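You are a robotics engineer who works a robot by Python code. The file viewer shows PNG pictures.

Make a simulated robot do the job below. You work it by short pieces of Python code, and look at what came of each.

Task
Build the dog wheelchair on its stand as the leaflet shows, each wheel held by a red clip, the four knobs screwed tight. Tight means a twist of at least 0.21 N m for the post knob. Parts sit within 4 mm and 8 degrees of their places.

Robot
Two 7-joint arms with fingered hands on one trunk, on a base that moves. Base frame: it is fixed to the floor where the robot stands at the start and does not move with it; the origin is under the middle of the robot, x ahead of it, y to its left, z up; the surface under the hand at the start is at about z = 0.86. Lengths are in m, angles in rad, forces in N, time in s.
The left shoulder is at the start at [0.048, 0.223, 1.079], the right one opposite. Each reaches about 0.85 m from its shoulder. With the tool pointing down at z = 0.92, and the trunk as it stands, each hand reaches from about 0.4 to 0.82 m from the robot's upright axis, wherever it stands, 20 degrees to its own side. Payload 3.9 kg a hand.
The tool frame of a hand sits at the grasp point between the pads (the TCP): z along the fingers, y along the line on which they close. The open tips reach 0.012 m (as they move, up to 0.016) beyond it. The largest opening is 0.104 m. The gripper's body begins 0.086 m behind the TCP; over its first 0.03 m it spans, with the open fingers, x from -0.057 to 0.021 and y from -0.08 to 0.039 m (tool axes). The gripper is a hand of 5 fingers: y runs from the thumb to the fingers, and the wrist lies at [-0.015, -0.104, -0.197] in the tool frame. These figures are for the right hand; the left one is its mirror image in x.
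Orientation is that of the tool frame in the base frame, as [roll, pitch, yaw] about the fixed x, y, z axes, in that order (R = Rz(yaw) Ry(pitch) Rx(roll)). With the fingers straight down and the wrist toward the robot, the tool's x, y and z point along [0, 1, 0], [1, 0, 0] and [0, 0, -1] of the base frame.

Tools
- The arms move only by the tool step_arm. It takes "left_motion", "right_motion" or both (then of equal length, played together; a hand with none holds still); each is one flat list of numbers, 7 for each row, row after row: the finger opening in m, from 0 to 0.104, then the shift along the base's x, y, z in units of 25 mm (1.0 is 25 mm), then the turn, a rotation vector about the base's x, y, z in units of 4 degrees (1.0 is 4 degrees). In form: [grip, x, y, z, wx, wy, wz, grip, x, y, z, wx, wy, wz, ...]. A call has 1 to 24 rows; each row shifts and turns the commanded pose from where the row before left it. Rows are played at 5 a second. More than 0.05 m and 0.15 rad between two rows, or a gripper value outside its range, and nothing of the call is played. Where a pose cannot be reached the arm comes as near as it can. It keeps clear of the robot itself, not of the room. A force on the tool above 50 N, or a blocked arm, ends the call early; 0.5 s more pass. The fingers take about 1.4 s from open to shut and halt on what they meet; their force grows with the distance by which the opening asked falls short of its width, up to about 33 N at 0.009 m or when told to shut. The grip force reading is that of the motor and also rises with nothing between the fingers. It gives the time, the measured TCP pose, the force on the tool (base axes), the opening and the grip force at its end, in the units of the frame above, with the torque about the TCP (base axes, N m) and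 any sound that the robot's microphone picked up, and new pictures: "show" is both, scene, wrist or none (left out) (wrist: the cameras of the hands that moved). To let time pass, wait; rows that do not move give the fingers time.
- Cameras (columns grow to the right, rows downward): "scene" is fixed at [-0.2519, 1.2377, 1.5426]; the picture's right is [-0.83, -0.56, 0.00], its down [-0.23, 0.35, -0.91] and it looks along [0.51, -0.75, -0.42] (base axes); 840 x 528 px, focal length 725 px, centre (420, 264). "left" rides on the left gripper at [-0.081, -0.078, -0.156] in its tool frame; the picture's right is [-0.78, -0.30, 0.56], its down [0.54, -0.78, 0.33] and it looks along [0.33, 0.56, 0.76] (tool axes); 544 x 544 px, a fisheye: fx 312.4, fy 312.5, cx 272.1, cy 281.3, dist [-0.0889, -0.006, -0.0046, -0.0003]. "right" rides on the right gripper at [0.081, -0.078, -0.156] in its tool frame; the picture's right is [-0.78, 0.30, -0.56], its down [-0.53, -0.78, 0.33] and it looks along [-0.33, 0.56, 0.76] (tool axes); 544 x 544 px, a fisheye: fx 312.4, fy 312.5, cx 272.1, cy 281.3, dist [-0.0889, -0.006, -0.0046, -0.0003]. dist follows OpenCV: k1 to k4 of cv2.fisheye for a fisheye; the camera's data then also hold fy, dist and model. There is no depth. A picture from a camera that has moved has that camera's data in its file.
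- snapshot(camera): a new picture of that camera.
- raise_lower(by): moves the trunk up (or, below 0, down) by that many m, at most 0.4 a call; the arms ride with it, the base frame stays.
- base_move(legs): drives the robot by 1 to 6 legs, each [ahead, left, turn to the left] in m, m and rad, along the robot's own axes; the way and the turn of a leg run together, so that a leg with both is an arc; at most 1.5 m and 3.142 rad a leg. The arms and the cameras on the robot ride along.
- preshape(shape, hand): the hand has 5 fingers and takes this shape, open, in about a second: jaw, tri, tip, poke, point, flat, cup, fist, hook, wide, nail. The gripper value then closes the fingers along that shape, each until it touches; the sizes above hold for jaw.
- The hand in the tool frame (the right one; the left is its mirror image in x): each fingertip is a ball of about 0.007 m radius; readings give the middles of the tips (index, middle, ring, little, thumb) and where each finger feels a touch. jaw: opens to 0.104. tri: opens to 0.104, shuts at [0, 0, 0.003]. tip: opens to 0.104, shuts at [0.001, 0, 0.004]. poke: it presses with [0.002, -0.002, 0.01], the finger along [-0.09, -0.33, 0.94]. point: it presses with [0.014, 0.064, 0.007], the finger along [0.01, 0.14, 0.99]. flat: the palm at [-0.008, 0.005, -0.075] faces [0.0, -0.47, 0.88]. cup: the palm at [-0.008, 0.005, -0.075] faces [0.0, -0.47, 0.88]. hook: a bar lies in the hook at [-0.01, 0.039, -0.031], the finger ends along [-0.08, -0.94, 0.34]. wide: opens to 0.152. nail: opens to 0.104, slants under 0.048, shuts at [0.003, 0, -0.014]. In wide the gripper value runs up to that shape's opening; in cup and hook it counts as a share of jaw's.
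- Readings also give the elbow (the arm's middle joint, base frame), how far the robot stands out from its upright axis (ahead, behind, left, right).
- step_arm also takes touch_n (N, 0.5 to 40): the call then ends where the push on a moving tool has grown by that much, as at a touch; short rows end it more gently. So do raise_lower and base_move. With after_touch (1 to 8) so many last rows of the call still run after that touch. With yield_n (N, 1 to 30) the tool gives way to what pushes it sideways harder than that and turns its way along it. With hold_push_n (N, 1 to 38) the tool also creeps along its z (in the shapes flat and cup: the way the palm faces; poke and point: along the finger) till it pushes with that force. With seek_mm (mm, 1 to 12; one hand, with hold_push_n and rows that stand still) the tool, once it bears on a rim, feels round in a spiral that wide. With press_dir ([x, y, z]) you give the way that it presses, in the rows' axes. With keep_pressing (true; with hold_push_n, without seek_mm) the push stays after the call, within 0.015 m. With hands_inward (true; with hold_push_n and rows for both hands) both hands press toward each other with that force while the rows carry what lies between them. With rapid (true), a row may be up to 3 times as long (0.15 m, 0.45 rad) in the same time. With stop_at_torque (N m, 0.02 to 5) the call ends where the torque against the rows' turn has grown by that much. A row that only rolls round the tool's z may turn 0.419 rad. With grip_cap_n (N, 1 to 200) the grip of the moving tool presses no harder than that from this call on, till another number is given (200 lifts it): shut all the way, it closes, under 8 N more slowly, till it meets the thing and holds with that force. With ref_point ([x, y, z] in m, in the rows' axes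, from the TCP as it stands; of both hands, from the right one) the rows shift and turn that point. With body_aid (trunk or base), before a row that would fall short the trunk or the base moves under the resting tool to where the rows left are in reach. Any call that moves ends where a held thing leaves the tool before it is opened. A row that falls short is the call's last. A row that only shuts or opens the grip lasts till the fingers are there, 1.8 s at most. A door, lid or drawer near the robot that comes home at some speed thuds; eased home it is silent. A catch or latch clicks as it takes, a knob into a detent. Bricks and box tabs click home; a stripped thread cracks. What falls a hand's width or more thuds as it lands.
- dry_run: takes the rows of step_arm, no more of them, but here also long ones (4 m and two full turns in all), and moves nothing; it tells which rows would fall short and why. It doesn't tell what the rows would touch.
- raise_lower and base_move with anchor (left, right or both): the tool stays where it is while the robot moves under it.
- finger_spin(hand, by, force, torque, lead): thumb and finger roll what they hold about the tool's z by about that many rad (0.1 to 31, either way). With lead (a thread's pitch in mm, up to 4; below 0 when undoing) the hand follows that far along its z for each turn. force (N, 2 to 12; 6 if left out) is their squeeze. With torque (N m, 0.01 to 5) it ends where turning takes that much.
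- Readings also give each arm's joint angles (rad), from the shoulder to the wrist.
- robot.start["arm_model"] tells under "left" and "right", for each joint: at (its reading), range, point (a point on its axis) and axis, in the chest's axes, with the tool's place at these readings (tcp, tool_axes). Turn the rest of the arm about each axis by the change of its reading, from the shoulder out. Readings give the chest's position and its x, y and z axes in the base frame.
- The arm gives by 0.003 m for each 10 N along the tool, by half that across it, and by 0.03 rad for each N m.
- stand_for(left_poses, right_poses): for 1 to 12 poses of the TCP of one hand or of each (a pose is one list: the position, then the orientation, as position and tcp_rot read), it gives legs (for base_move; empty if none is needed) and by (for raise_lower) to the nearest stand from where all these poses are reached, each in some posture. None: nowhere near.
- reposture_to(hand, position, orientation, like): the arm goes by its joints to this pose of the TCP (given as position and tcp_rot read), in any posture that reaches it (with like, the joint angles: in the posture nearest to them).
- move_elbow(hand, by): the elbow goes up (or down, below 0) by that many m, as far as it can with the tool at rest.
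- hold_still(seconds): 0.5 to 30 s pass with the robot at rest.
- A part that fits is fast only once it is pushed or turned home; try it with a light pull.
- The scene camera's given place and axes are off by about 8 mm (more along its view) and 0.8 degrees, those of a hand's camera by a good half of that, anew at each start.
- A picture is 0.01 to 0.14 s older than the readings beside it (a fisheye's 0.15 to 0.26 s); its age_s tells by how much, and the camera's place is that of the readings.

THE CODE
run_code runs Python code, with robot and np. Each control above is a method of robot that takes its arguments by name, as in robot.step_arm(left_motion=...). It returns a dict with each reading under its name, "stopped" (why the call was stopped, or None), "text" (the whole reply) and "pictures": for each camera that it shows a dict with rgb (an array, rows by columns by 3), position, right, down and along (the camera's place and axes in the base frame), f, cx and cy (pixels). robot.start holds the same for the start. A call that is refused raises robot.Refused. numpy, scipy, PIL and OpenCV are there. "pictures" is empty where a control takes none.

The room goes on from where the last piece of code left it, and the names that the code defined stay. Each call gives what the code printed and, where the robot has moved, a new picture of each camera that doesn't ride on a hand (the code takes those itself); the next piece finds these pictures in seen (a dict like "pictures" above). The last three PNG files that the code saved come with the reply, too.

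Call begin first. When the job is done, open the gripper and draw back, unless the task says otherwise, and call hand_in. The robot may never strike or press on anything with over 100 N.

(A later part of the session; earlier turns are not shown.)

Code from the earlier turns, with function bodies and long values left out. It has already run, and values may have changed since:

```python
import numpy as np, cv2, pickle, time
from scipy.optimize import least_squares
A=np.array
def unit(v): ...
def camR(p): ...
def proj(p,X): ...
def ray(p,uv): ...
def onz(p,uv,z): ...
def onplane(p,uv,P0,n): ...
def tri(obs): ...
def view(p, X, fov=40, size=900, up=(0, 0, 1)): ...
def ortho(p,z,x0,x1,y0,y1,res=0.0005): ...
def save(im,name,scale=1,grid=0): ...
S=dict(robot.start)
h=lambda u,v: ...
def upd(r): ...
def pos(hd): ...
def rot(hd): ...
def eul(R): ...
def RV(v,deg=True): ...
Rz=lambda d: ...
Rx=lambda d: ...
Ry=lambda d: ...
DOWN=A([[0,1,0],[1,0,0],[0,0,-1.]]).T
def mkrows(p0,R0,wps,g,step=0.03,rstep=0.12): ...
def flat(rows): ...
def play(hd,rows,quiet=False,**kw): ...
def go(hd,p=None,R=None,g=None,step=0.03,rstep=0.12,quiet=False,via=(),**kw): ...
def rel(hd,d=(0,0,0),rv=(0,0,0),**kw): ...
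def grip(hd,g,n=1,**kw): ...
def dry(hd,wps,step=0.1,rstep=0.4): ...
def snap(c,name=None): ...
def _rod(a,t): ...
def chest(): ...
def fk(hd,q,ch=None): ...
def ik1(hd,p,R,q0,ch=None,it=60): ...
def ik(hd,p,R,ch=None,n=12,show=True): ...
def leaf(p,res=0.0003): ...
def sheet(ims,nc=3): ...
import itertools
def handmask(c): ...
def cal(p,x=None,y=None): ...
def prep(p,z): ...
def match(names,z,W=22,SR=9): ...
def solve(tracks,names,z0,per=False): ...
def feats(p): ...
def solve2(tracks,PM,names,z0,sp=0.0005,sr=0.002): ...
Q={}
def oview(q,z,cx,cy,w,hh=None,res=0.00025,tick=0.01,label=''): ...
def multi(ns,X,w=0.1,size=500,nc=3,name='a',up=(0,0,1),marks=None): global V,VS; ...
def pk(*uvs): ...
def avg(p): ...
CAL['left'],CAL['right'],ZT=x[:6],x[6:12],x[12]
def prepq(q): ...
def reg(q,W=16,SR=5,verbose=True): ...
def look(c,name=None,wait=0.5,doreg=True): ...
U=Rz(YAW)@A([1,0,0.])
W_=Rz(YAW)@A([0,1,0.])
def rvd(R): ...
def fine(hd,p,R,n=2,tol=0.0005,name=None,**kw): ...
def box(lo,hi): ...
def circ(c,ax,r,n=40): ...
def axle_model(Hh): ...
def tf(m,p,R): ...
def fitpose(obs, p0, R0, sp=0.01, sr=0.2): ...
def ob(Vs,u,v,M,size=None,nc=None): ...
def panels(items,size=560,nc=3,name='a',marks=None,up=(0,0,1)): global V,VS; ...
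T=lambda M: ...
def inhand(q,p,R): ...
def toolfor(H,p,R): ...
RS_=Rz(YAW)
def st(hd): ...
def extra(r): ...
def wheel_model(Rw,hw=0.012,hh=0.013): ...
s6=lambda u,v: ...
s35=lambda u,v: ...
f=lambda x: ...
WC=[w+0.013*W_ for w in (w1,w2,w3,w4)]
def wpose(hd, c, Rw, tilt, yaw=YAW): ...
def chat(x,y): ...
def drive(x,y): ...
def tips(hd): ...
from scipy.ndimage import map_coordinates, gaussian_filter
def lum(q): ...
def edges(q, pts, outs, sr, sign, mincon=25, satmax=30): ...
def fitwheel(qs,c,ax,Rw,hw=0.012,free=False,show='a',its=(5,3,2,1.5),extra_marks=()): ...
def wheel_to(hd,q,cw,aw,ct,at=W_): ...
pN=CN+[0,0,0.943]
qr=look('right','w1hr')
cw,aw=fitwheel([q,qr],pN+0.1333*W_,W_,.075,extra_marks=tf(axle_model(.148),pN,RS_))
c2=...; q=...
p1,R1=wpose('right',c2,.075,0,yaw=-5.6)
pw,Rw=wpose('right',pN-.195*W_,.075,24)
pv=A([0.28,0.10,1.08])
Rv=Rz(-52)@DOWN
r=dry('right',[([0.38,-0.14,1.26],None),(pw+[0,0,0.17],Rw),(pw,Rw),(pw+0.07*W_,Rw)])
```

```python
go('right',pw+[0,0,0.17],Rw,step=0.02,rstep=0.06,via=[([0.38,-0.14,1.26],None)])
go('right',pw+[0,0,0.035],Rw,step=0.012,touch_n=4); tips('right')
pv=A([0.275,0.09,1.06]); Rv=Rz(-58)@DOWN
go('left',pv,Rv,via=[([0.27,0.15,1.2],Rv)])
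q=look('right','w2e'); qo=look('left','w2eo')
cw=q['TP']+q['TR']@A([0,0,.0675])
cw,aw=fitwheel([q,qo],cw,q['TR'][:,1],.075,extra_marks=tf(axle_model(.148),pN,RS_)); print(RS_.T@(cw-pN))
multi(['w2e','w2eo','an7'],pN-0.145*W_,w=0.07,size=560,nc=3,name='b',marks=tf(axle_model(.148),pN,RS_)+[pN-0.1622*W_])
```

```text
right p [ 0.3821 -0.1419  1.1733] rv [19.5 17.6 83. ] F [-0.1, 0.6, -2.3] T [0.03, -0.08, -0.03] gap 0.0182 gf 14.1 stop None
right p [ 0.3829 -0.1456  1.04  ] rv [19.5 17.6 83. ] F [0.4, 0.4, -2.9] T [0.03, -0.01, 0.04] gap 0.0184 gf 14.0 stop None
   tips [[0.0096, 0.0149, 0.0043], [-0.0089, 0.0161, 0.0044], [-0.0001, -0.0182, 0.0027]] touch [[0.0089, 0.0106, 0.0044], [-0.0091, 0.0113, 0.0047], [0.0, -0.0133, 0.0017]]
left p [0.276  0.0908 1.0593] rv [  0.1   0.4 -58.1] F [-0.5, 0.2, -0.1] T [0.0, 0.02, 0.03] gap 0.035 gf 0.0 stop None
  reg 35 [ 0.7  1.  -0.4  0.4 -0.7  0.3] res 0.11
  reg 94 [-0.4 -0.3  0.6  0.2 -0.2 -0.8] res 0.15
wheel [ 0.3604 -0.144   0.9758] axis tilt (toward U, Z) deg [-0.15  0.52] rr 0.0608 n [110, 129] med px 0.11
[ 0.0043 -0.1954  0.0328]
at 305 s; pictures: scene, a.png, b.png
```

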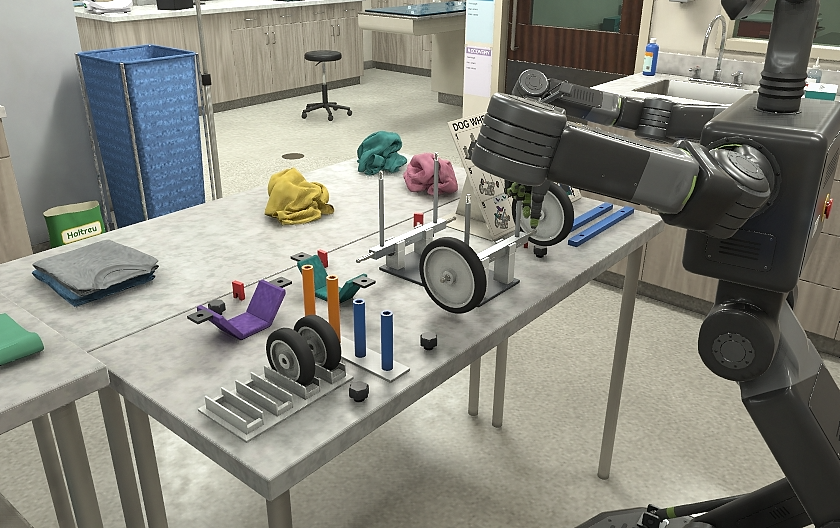

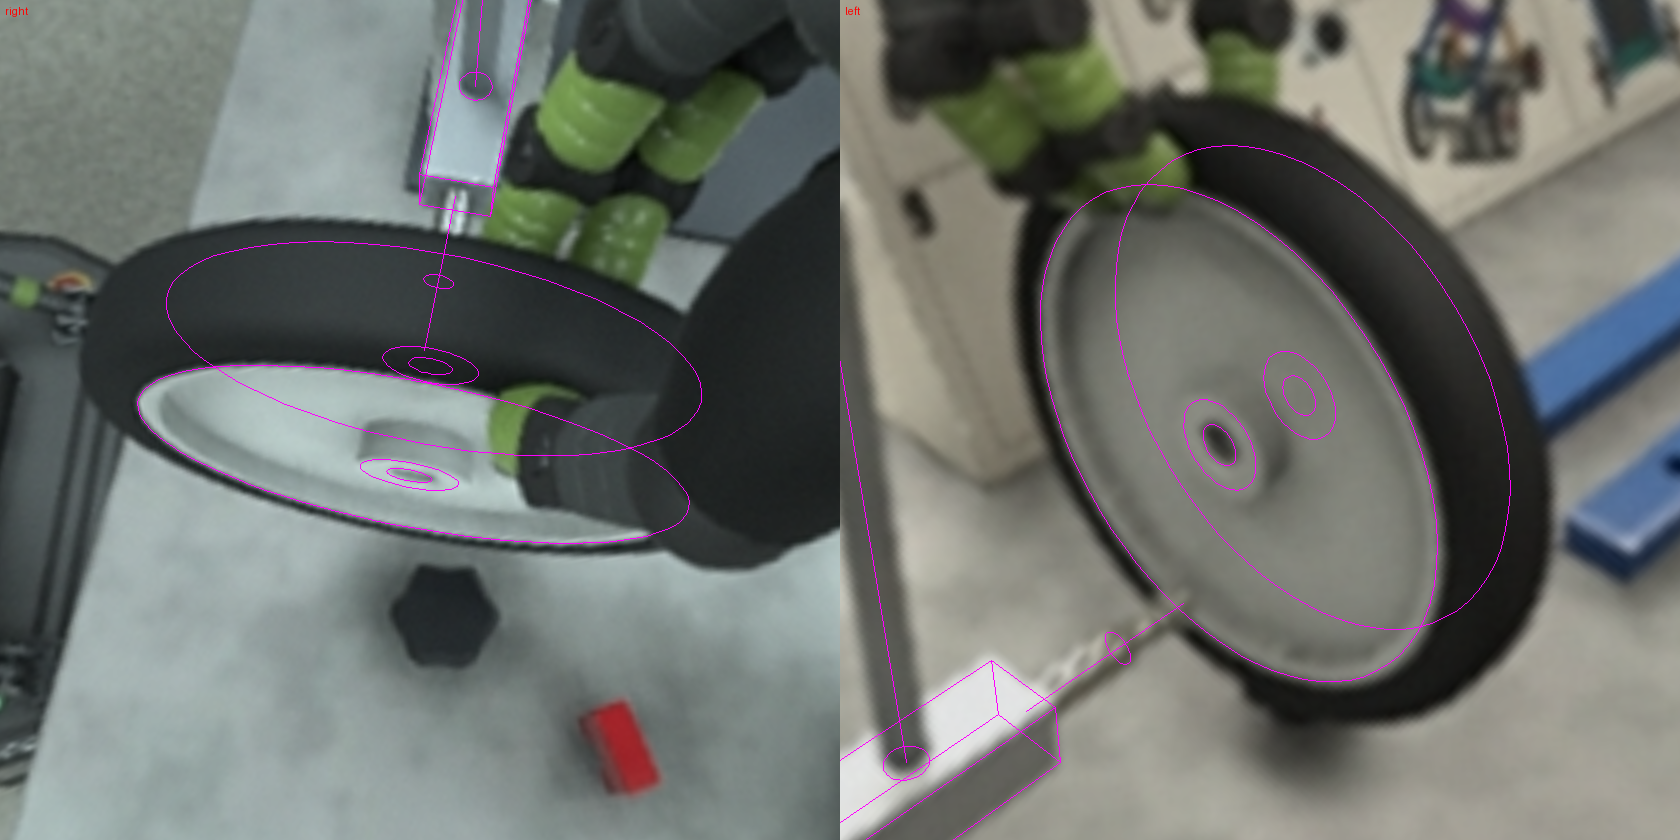

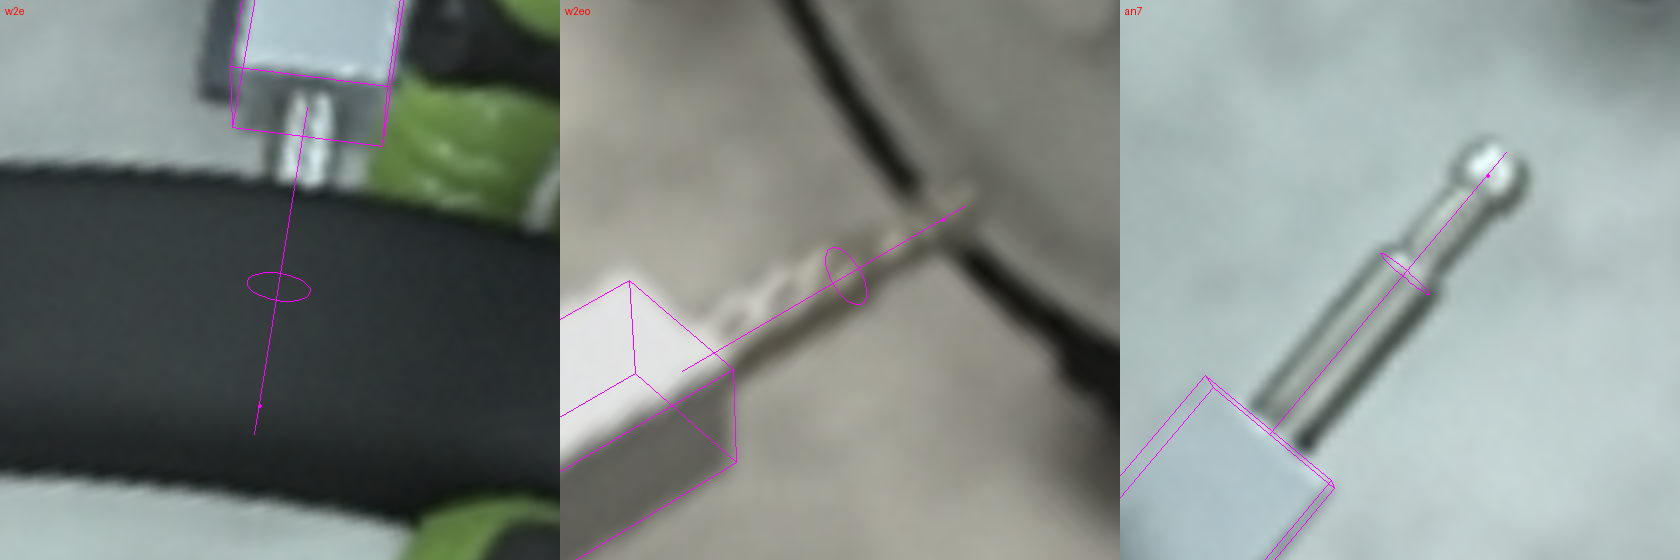

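```python
def align_wheel(hd,q,cw,aw,pA,Rw,sgn,d0=0.186,tag='wx'):
    oh='left' if hd=='right' else 'right'
    for k in range(3):
        ct=pA+sgn*d0*W_
        pt,Rt=wheel_to(hd,q,cw,aw*np.sign(aw@W_),ct)
        d=pt-q['TP']
        if k==0 and abs(d[2])>0.01:
            r=rel(hd,d*[1,1,0],rvd(Rt@q['TR'].T),step=0.005,touch_n=3,quiet=True); assert not r['stopped']
            r=rel(hd,d*[0,0,1],step=0.005,touch_n=3,quiet=True)
        else: r=rel(hd,d,rvd(Rt@q['TR'].T),step=0.005,touch_n=3,quiet=True)
        assert not r['stopped']
        q=look(hd,tag); qo=look(oh,tag+'o')
        cw,aw=fitwheel([q,qo],ct,W_,Rw,extra_marks=tf(axle_model(.148),pA,RS_)); e=RS_.T@(cw-ct); print('  hub error mm',(e*1000).round(1))
        if np.hypot(e[0],e[2])<0.0008 and abs(aw@W_)>np.cos(np.radians(1.3)): break
    return q,cw,aw,e
def push_wheel(hd,cw,pA,Rw,sgn,tag='wy',dist=0.056):
    oh='left' if hd=='right' else 'right'
    p0=pos(hd); r=rel(hd,-sgn*dist*W_,step=0.002,touch_n=5); print(RS_.T@(pos(hd)-p0)); tips(hd)
    q=look(hd,tag); qo=look(oh,tag+'o'); print(S[hd+'_mean force'])
    cw,aw=fitwheel([q,qo],cw+(pos(hd)-p0)+sgn*0.002*W_,W_,Rw,extra_marks=tf(axle_model(.148),pA,RS_)); e=RS_.T@(cw-pA); print(e); return e
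pNr=pN+0.0003*U+[0,0,0.0002]
q,cw,aw,e=align_wheel('right',q,cw,aw,pNr,.075,-1)
if np.hypot(e[0],e[2])<0.0012: e=push_wheel('right',cw,pNr,.075,-1)
```

```text
reg 32 [ 0.1  0.8 -0.9  0.1 -0.4  1.2] res 0.12
  reg 80 [-0.3 -0.4  0.4  0.8 -0.  -0.4] res 0.14
wheel [ 0.3586 -0.1351  0.9419] axis tilt (toward U, Z) deg [-0.3  -0.03] rr 0.0605 n [110, 128] med px 0.10
  hub error mm [ 1.3 -0.8 -1.3]
  reg 33 [-0.3 -0.  -1.   0.   0.2 -1. ] res 0.10
  reg 85 [-0.3 -0.4  0.5  1.   0.4 -0.8] res 0.17
wheel [ 0.3568 -0.1338  0.9432] axis tilt (toward U, Z) deg [ 0.18 -0.4 ] rr 0.0603 n [110, 128] med px 0.12
  hub error mm [-0.6  0.4 -0. ]
  > stopped in row 19 (right hand): the force on the tool changed by as much as was asked; the commanded pose now lies on the row's line, as far along as the tool got
right p [ 0.3833 -0.1032  1.0069] rv [18.9 18.7 82.4] F [1.0, -2.1, 0.9] T [-0.09, -0.01, 0.04] gap 0.0177 gf 14.1 stop stopped in row 19 (right hand): the force on the tool changed by as much as was asked; the commanded pose now lies on the row's line, as far along as the tool got
[ 0.0006  0.0311 -0.0008]
   tips [[0.0076, 0.0141, 0.0045], [-0.0089, 0.0149, 0.0033], [-0.0015, -0.019, 0.0031]] touch [[0.0081, 0.0093, 0.0043], [-0.0092, 0.0107, 0.003], [0.0001, -0.0139, 0.0025]]
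  reg 39 [ 0.4  0.3 -0.5 -1.1 -0.7 -0.6] res 0.17
  reg 77 [-0.4 -0.5  0.5  0.5 -0.1 -0.6] res 0.18
[0.62, -2.7, 0.23]
wheel [ 0.3598 -0.1071  0.9439] axis tilt (toward U, Z) deg [-2.36 -3.68] rr 0.0605 n [112, 121] med px 0.10
[-0.0003 -0.1588  0.0007]
at 317 s; pictures: scene, a.png
```

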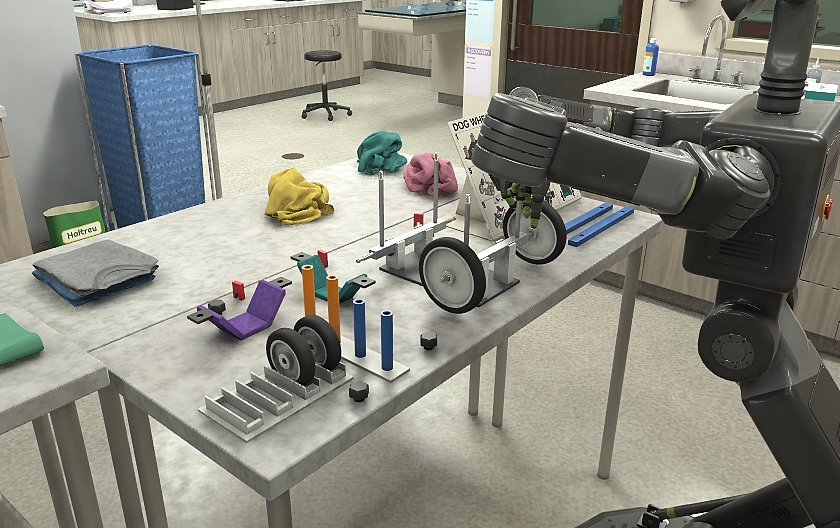

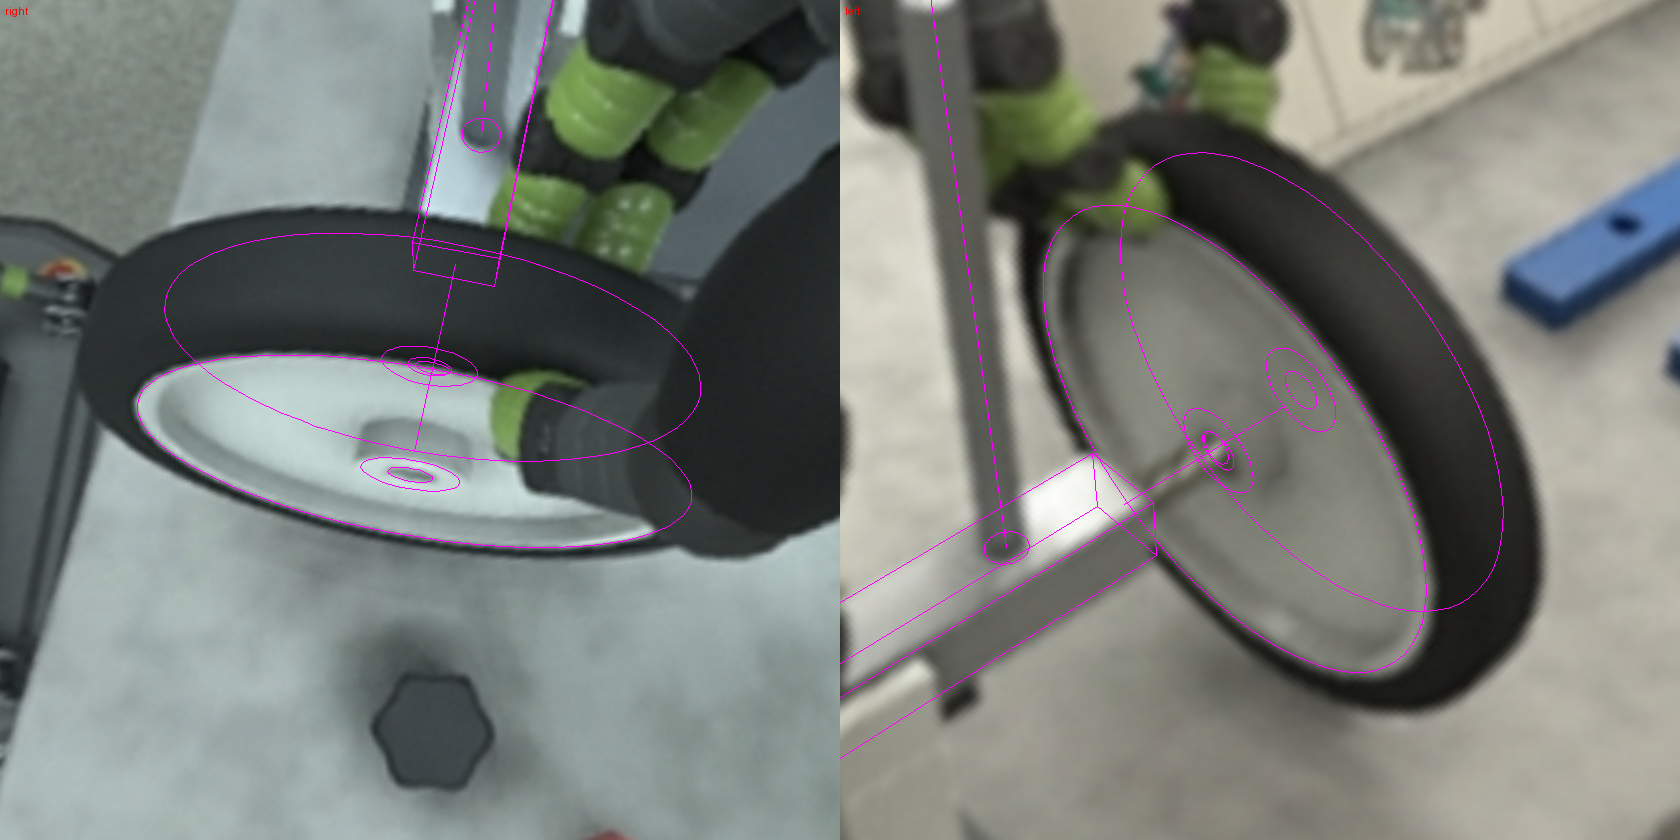

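```python
rel('right',-0.006*W_,step=0.002)
q=look('right','w2f'); qo=look('left','w2fo'); print(S['right_mean force'])
cw,aw=fitwheel([q,qo],pNr-0.161*W_,W_,.075,extra_marks=tf(axle_model(.148),pN,RS_)); print(RS_.T@(cw-pNr))
multi(['w2fo'],pN-0.14*W_,w=0.07,size=700,nc=1,name='b',marks=tf(axle_model(.148),pN,RS_))
```

```text
right p [ 0.3822 -0.1083  1.0082] rv [19.3 18.2 82.6] F [0.0, 0.6, -0.4] T [-0.01, -0.01, 0.0] gap 0.0166 gf 13.6 stop None
  reg 37 [ 0.4  1.  -0.6  0.1 -0.4 -0.7] res 0.15
  reg 76 [-0.5 -0.3  0.6  0.2  0.1 -0.7] res 0.14
[0.23, 0.35, -0.2]
wheel [ 0.3593 -0.1072  0.9438] axis tilt (toward U, Z) deg [-0.13  0.48] rr 0.0602 n [110, 122] med px 0.10
[-0.0008 -0.159   0.0006]
at 319 s; pictures: scene, a.png, b.png
```

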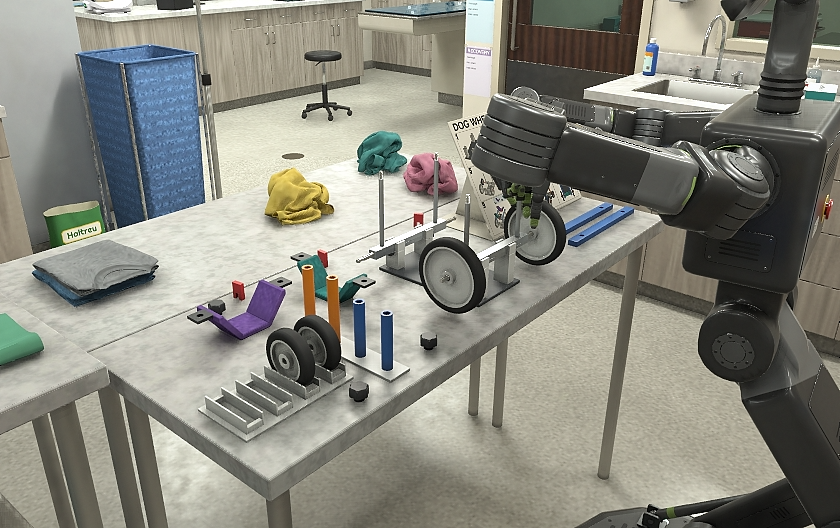

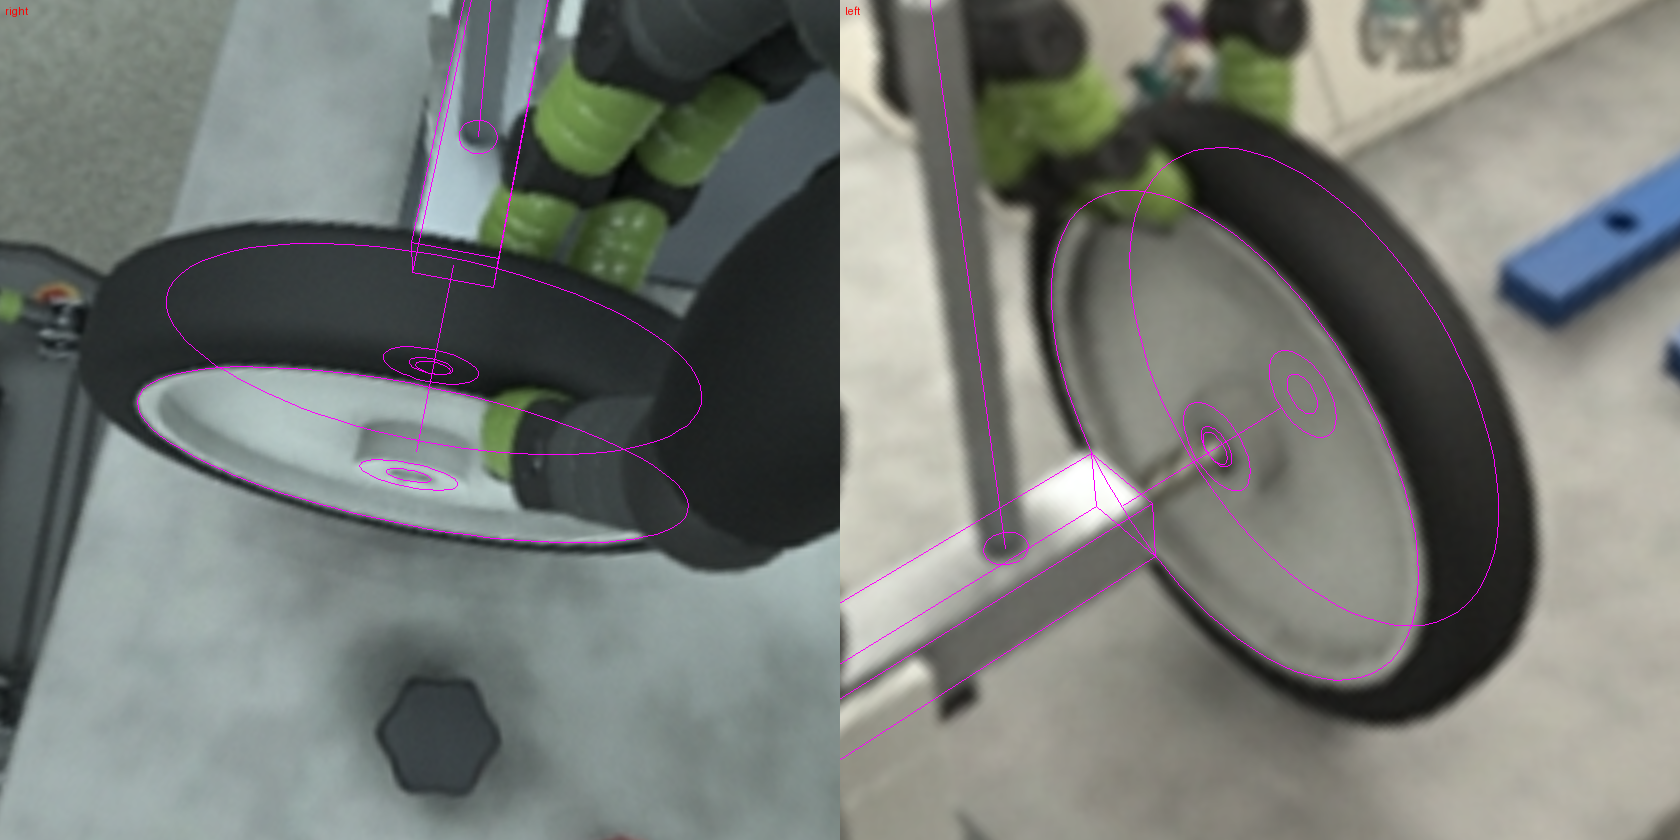

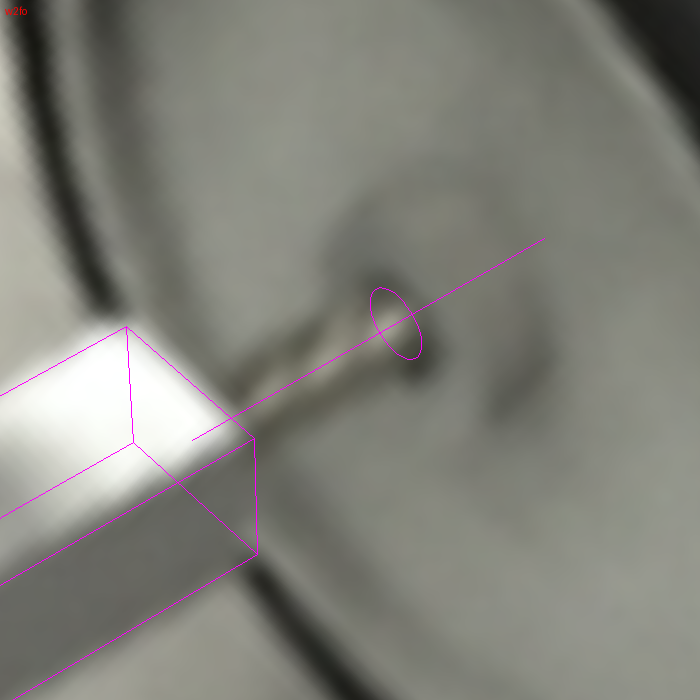

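```python
rel('right',-0.002*W_+0.0007*U+[0,0,0.0009],step=0.002)
upd(robot.hold_still(seconds=1)); print(S['right_mean force'])
e=push_wheel('right',cw-0.002*W_,pNr,.075,-1,dist=0.031)
```

```text
right p [ 0.3841 -0.1112  1.0086] rv [19.4 18.2 82.6] F [-0.5, 0.2, -1.5] T [-0.02, 0.0, -0.01] gap 0.0169 gf 13.6 stop None
[-0.17, 0.07, -1.82]
right p [ 0.3849 -0.0801  1.0094] rv [19.3 18.3 82.5] F [0.4, -0.8, -2.2] T [-0.03, -0.02, -0.01] gap 0.0169 gf 14.0 stop None
[-0.0023  0.031   0.0006]
   tips [[0.0089, 0.014, 0.0038], [-0.0087, 0.0152, 0.0032], [0.0003, -0.0184, 0.0028]] touch [[0.0089, 0.0099, 0.0027], [-0.0081, 0.01, 0.003], [-0.0007, -0.0135, 0.0035]]
  reg 52 [ 0.8  0.6 -1.4 -1.3 -1.4 -0.4] res 0.17
  reg 71 [-0.5 -0.3  0.7  0.   0.1 -0.7] res 0.15
[-0.37, -0.6, -1.91]
wheel [ 0.3636 -0.0805  0.9443] axis tilt (toward U, Z) deg [-0.92 -0.42] rr 0.0610 n [105, 89] med px 0.17
[ 0.0009 -0.1319  0.0011]
at 325 s; pictures: scene, a.png
```

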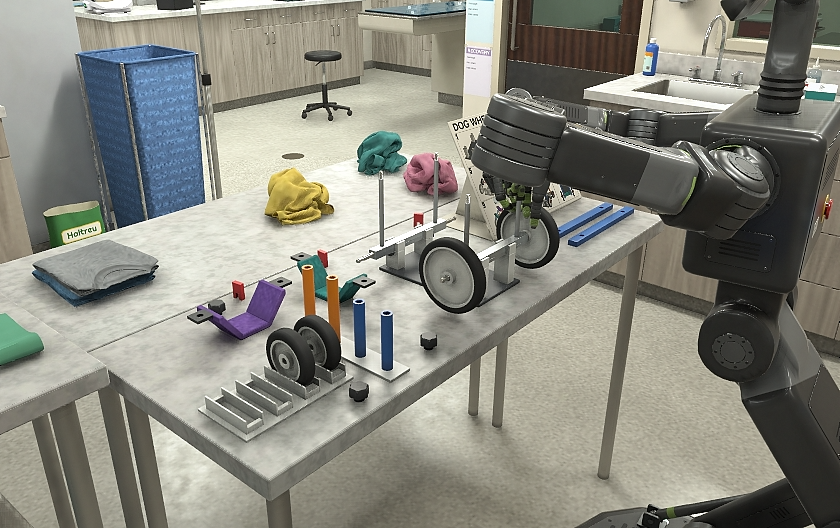

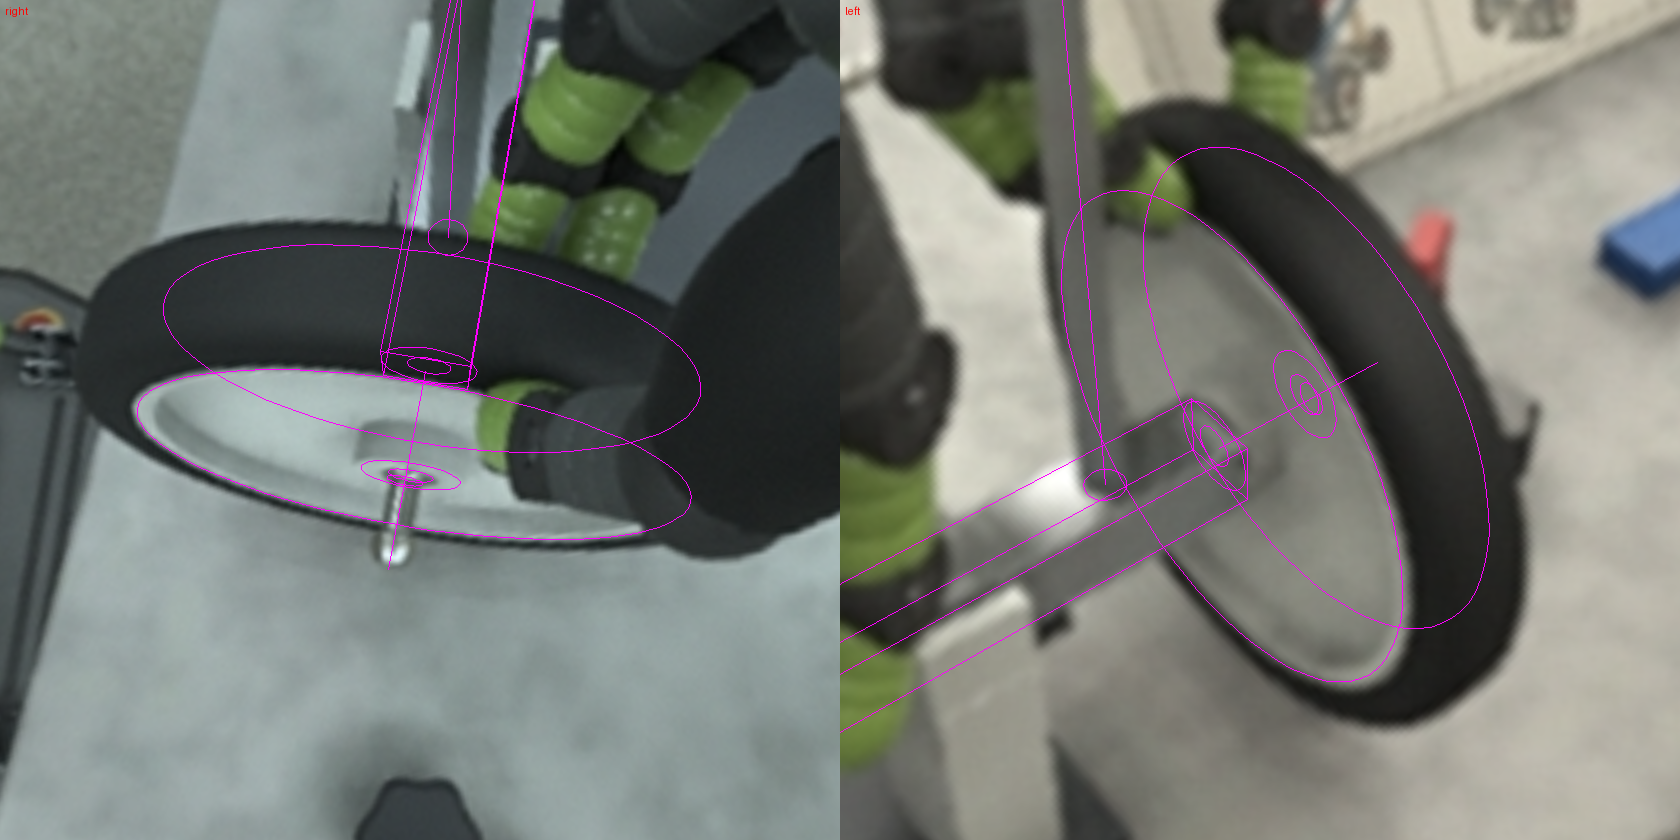

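```python
rel('right',0.0015*W_,step=0.001); upd(robot.hold_still(seconds=0.6)); print(S['right_mean force'])
rel('right',-0.001*W_,quiet=True)
grip('right',0.036)
rel('right',-0.035*rot('right')[:,2],step=0.008,touch_n=3)
rel('right',-0.03*W_+[0,0,0.01],step=0.015,touch_n=3)
q=look('right','w2h'); qo=look('left','w2ho')
cw,aw=fitwheel([q,qo],pN-0.1315*W_,W_,.075,extra_marks=tf(axle_model(.148),pN,RS_)); print(RS_.T@(cw-pN))
c4=A([0.425,-0.205,0.88])
multi(['w2h','w2e','an1','an0','RS7','RS4'],c4,w=0.06,size=500,name='b')
```

```text
right p [ 0.3855 -0.0784  1.0079] rv [19.3 18.3 82.5] F [1.0, -2.5, -0.5] T [-0.08, -0.02, 0.05] gap 0.0169 gf 13.3 stop None
[-0.02, -2.24, -0.38]
right p [ 0.3858 -0.0785  1.0082] rv [19.4 18.2 82.5] F [0.5, -0.3, -0.7] T [0.0, -0.03, 0.05] gap 0.0359 gf 0.1 stop None
right p [ 0.4005 -0.0793  1.041 ] rv [19.4 18.2 82.4] F [-0.2, 0.2, 0.4] T [0.0, -0.01, 0.01] gap 0.0358 gf 0.2 stop None
right p [ 0.3975 -0.1088  1.0498] rv [19.4 18.2 82.5] F [0.2, -0.2, -1.0] T [-0.02, 0.01, -0.03] gap 0.0358 gf 0.0 stop None
  reg 46 [ 0.   0.5 -0.4 -0.7 -0.5 -0.8] res 0.14
  reg 64 [-0.5 -0.3  0.7 -0.   0.1 -0.6] res 0.16
wheel [ 0.3627 -0.0805  0.9438] axis tilt (toward U, Z) deg [-0.09  0.22] rr 0.0605 n [118, 104] med px 0.10
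[ 0.0002 -0.132   0.0008]
at 333 s; pictures: scene, a.png, b.png
```

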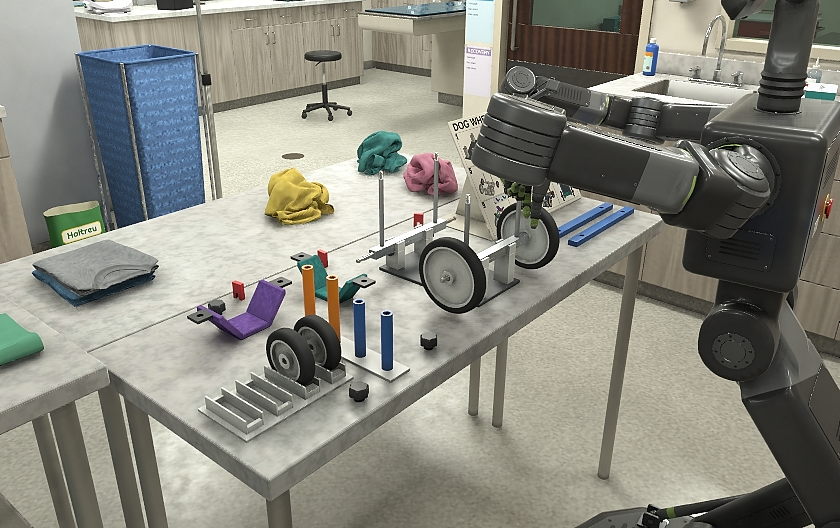

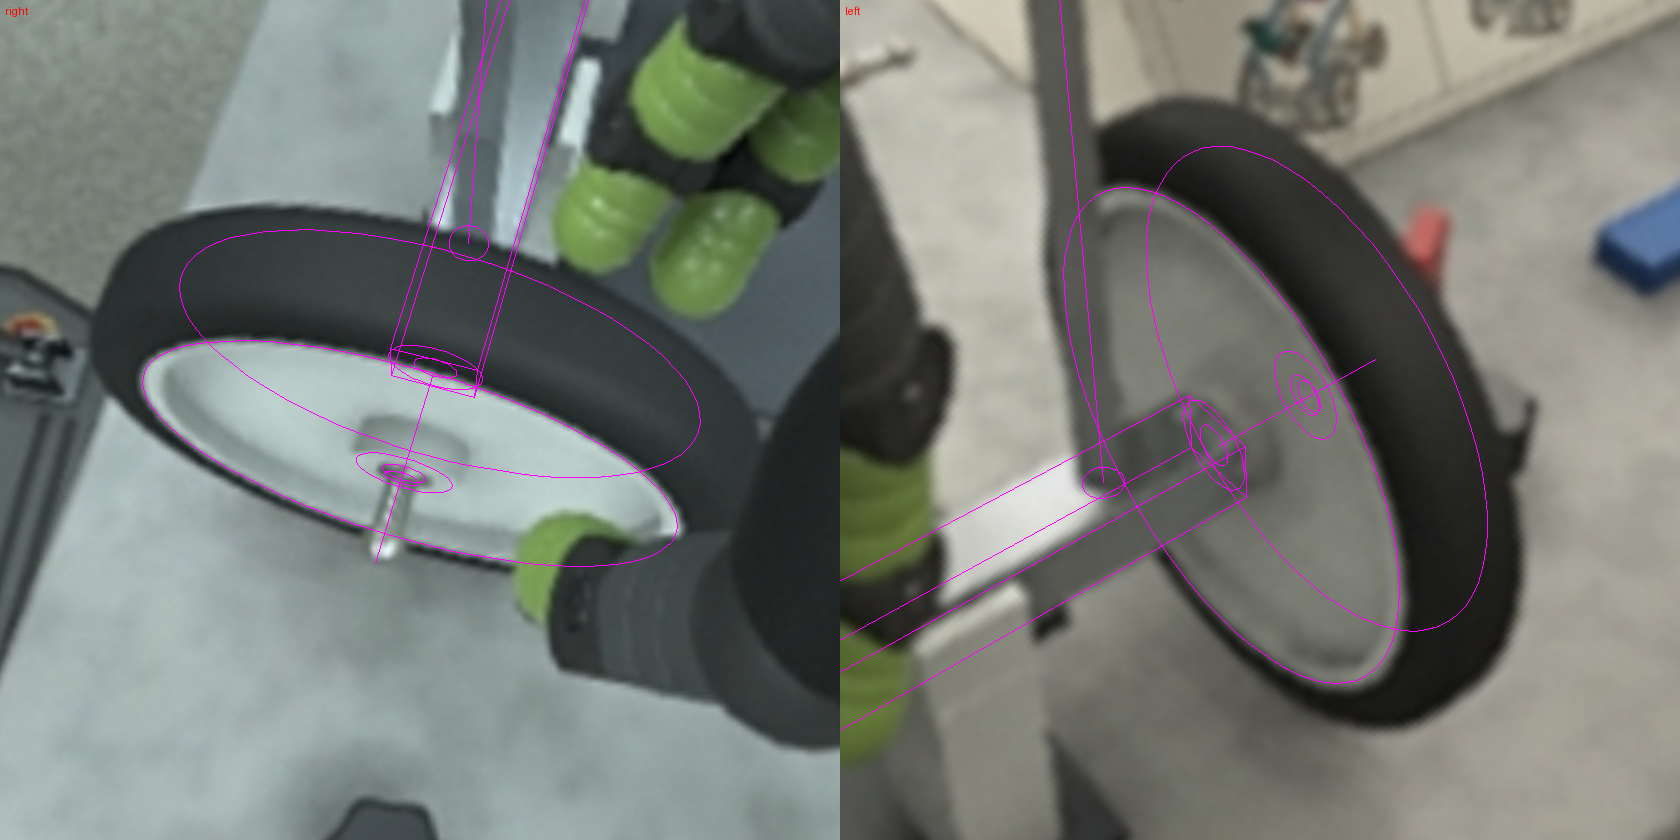

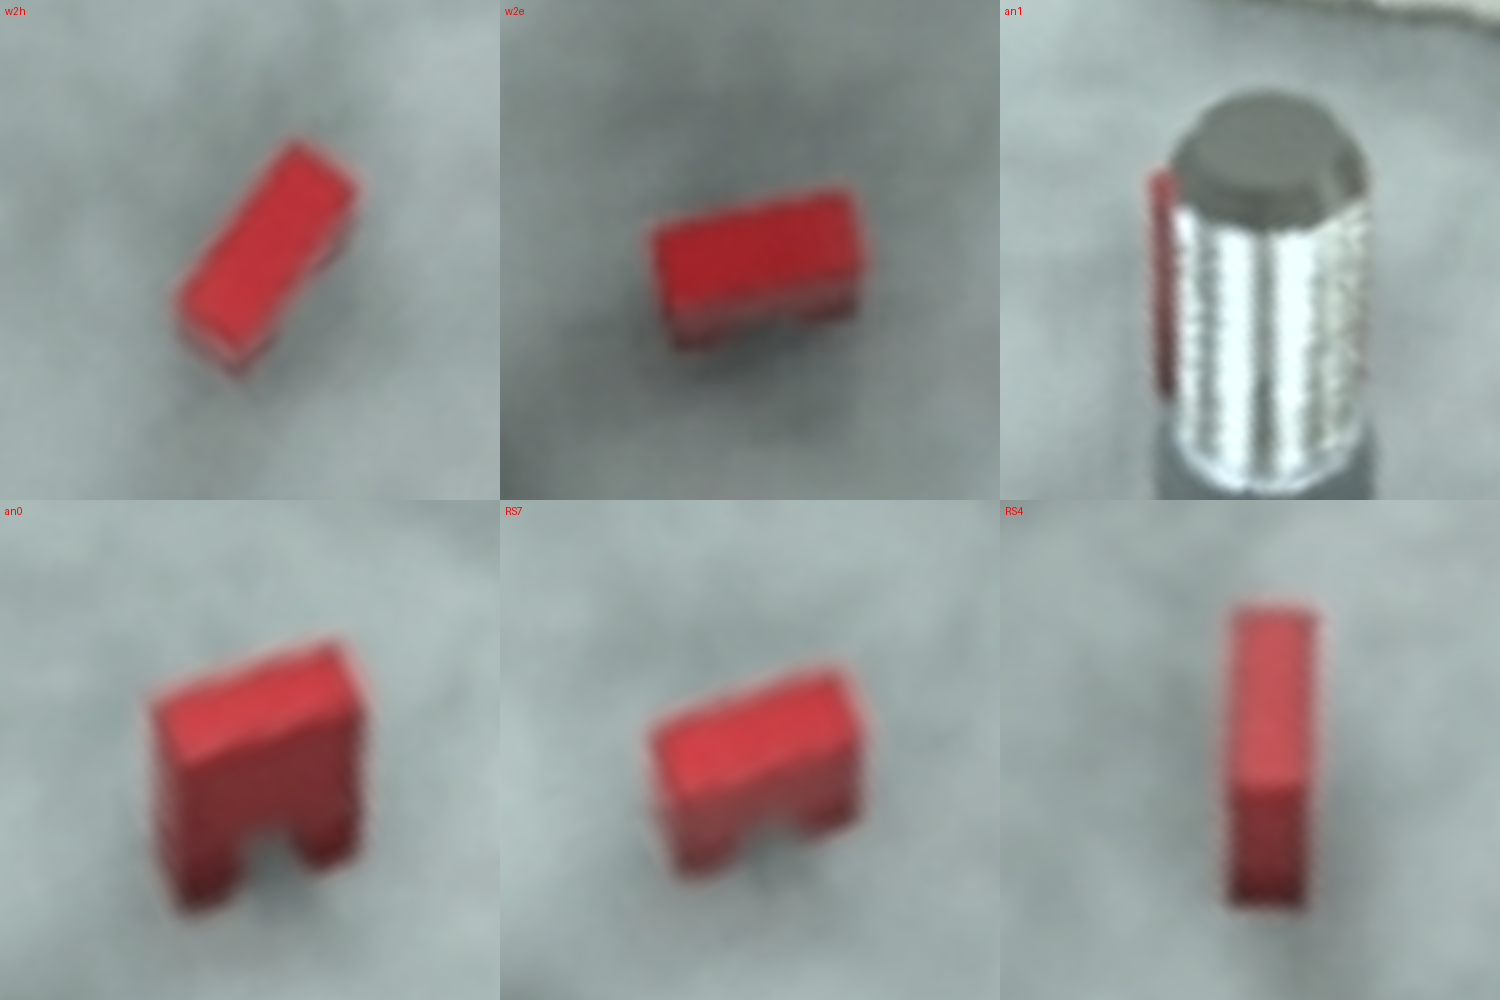

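```python
from scipy.spatial import ConvexHull
def chan(q,kind):
    if kind not in q:
        g=q['rgb'].astype(float); r,gg,b=g[...,0],g[...,1],g[...,2]
        q[kind]={'red':lambda:(r-np.maximum(gg,b)*0.5-np.minimum(gg,b)*0.5),'blue':lambda:(b-r),'orange':lambda:(r-b),'dark':lambda:255-g.mean(2)}[kind]()
        q[kind]=gaussian_filter(q[kind],0.5)
    return q[kind]
def silfit(qs,model,x0,sig,kind='red',its=(5,3,2,2),mincon=15,ds=1.5,verbose=True,lumedge=False):
    # model(x)-> Nx3 vertices of a convex body
    x=A(x0,float); x0=A(x0,float); sig=A(sig,float)
    for sr in its:
        E=[]
        Vx=model(x)
        for q in qs:
            uv=proj(q,Vx); hv=ConvexHull(uv).vertices; cen=uv[hv].mean(0); I=[];J=[];Tt=[];N=[]
            for a,b in zip(hv,np.roll(hv,-1)):
                L=np.linalg.norm(uv[b]-uv[a]); m=max(1,int(L/ds))
                for t in (np.arange(m)+.5)/m:
                    I.append(a);J.append(b);Tt.append(t)
            I,J,Tt=A(I),A(J),A(Tt)[:,None]
            X=Vx[I]*(1-Tt)+Vx[J]*Tt; u0=proj(q,X); tg=proj(q,X+1e-3*(Vx[J]-Vx[I]))-u0; n=np.stack([tg[:,1],-tg[:,0]],1); n/=np.linalg.norm(n,axis=1)[:,None]; n*=np.sign(((u0-cen)*n).sum(1))[:,None]
            s=np.arange(-sr-1,sr+1.01,0.1); xy=u0[:,None]+s[None,:,None]*n[:,None]
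            pr=map_coordinates(chan(q,kind),[xy[...,1],xy[...,0]],order=3,mode='nearest')
            gr=map_coordinates(gaussian_filter(q['rgb'][...,1].astype(float),0.5),[xy[...,1],xy[...,0]],order=3,mode='nearest')
            d=pr[:,:-20]-pr[:,20:]; k=d.argmax(1); i=np.arange(len(k))
            if lumedge:
                d2=gr[:,20:]-gr[:,:-20]; d2=np.where(np.abs(np.arange(d.shape[1])[None]-k[:,None])<12,d2,-1e3); k2=d2.argmax(1); k=np.where(d2[i,k2]>20,k2,k)
            ok=(d[i,k]>mincon)&(k>0)&(k<d.shape[1]-1)&(np.hypot(u0[:,0]-272,u0[:,1]-281)<292 if q['cam']!='scene' else True)
            if ok.sum(): E.append((q,I[ok],J[ok],Tt[ok],(u0+s[k+10][:,None]*n)[ok],n[ok]))
        def f(y):
            Vx=model(y); r=np.concatenate([((proj(q,Vx[I]*(1-Tt)+Vx[J]*Tt)-uv)*n).sum(1)/0.3 for q,I,J,Tt,uv,n in E])
            return np.r_[np.sign(r)*np.sqrt(np.log1p(r*r)),(y-x0)/sig]
        s_=least_squares(f,x,x_scale=sig); x=s_.x
    if verbose: print('silfit',x,'n',[len(e[1]) for e in E],'med %.2f'%(0.3*np.median(np.abs(s_.fun[:-len(x)]))))
    return x
CUBE=A(list(itertools.product([-.5,.5],[-.5,.5],[-1,0.])))
def clip_table(x): return (CUBE*x[3:6])@Rz(x[2]).T+[x[0],x[1],ZT+x[5]]
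xc4=silfit([Q[n] for n in ['w2h','w2e','an0','RS7','RS4','RS6','RS8']],clip_table,[0.4245,-0.2065,-62,0.024,0.009,0.04],[.01,.01,20,.005,.005,.01],lumedge=True)
xc2=silfit([Q[n] for n in ['ax1','ax4','ax5','ax6','ax9','RS2','LS4']],clip_table,[0.744,0.153,-10,0.024,0.009,0.04],[.01,.01,20,.005,.005,.01],its=(10,6,4,2,2),lumedge=True)
def clipm(x): return tf(box([-x[3]/2,-x[4]/2,0],[x[3]/2,x[4]/2,x[5]]),A([x[0],x[1],ZT]),Rz(x[2]))
multi(['ax1','ax4','ax5','ax6','ax9','LS4'],[xc2[0],xc2[1],0.88],w=0.06,size=500,marks=clipm(xc2))
multi(['ax5l','ax6l','an2l','an3l','RS5','RS0'],[0.69,-0.162,0.88],w=0.06,size=500,name='b')
```

```text
silfit [  0.423   -0.2062 -63.3264   0.0233   0.0095   0.0352] n [35, 36, 44, 39, 41, 41, 34] med 0.10
silfit [ 0.7407  0.1552 -9.7458  0.0231  0.0092  0.0359] n [71, 89, 58, 63, 36, 40, 37] med 0.11
at 333 s; pictures: a.png, b.png
```

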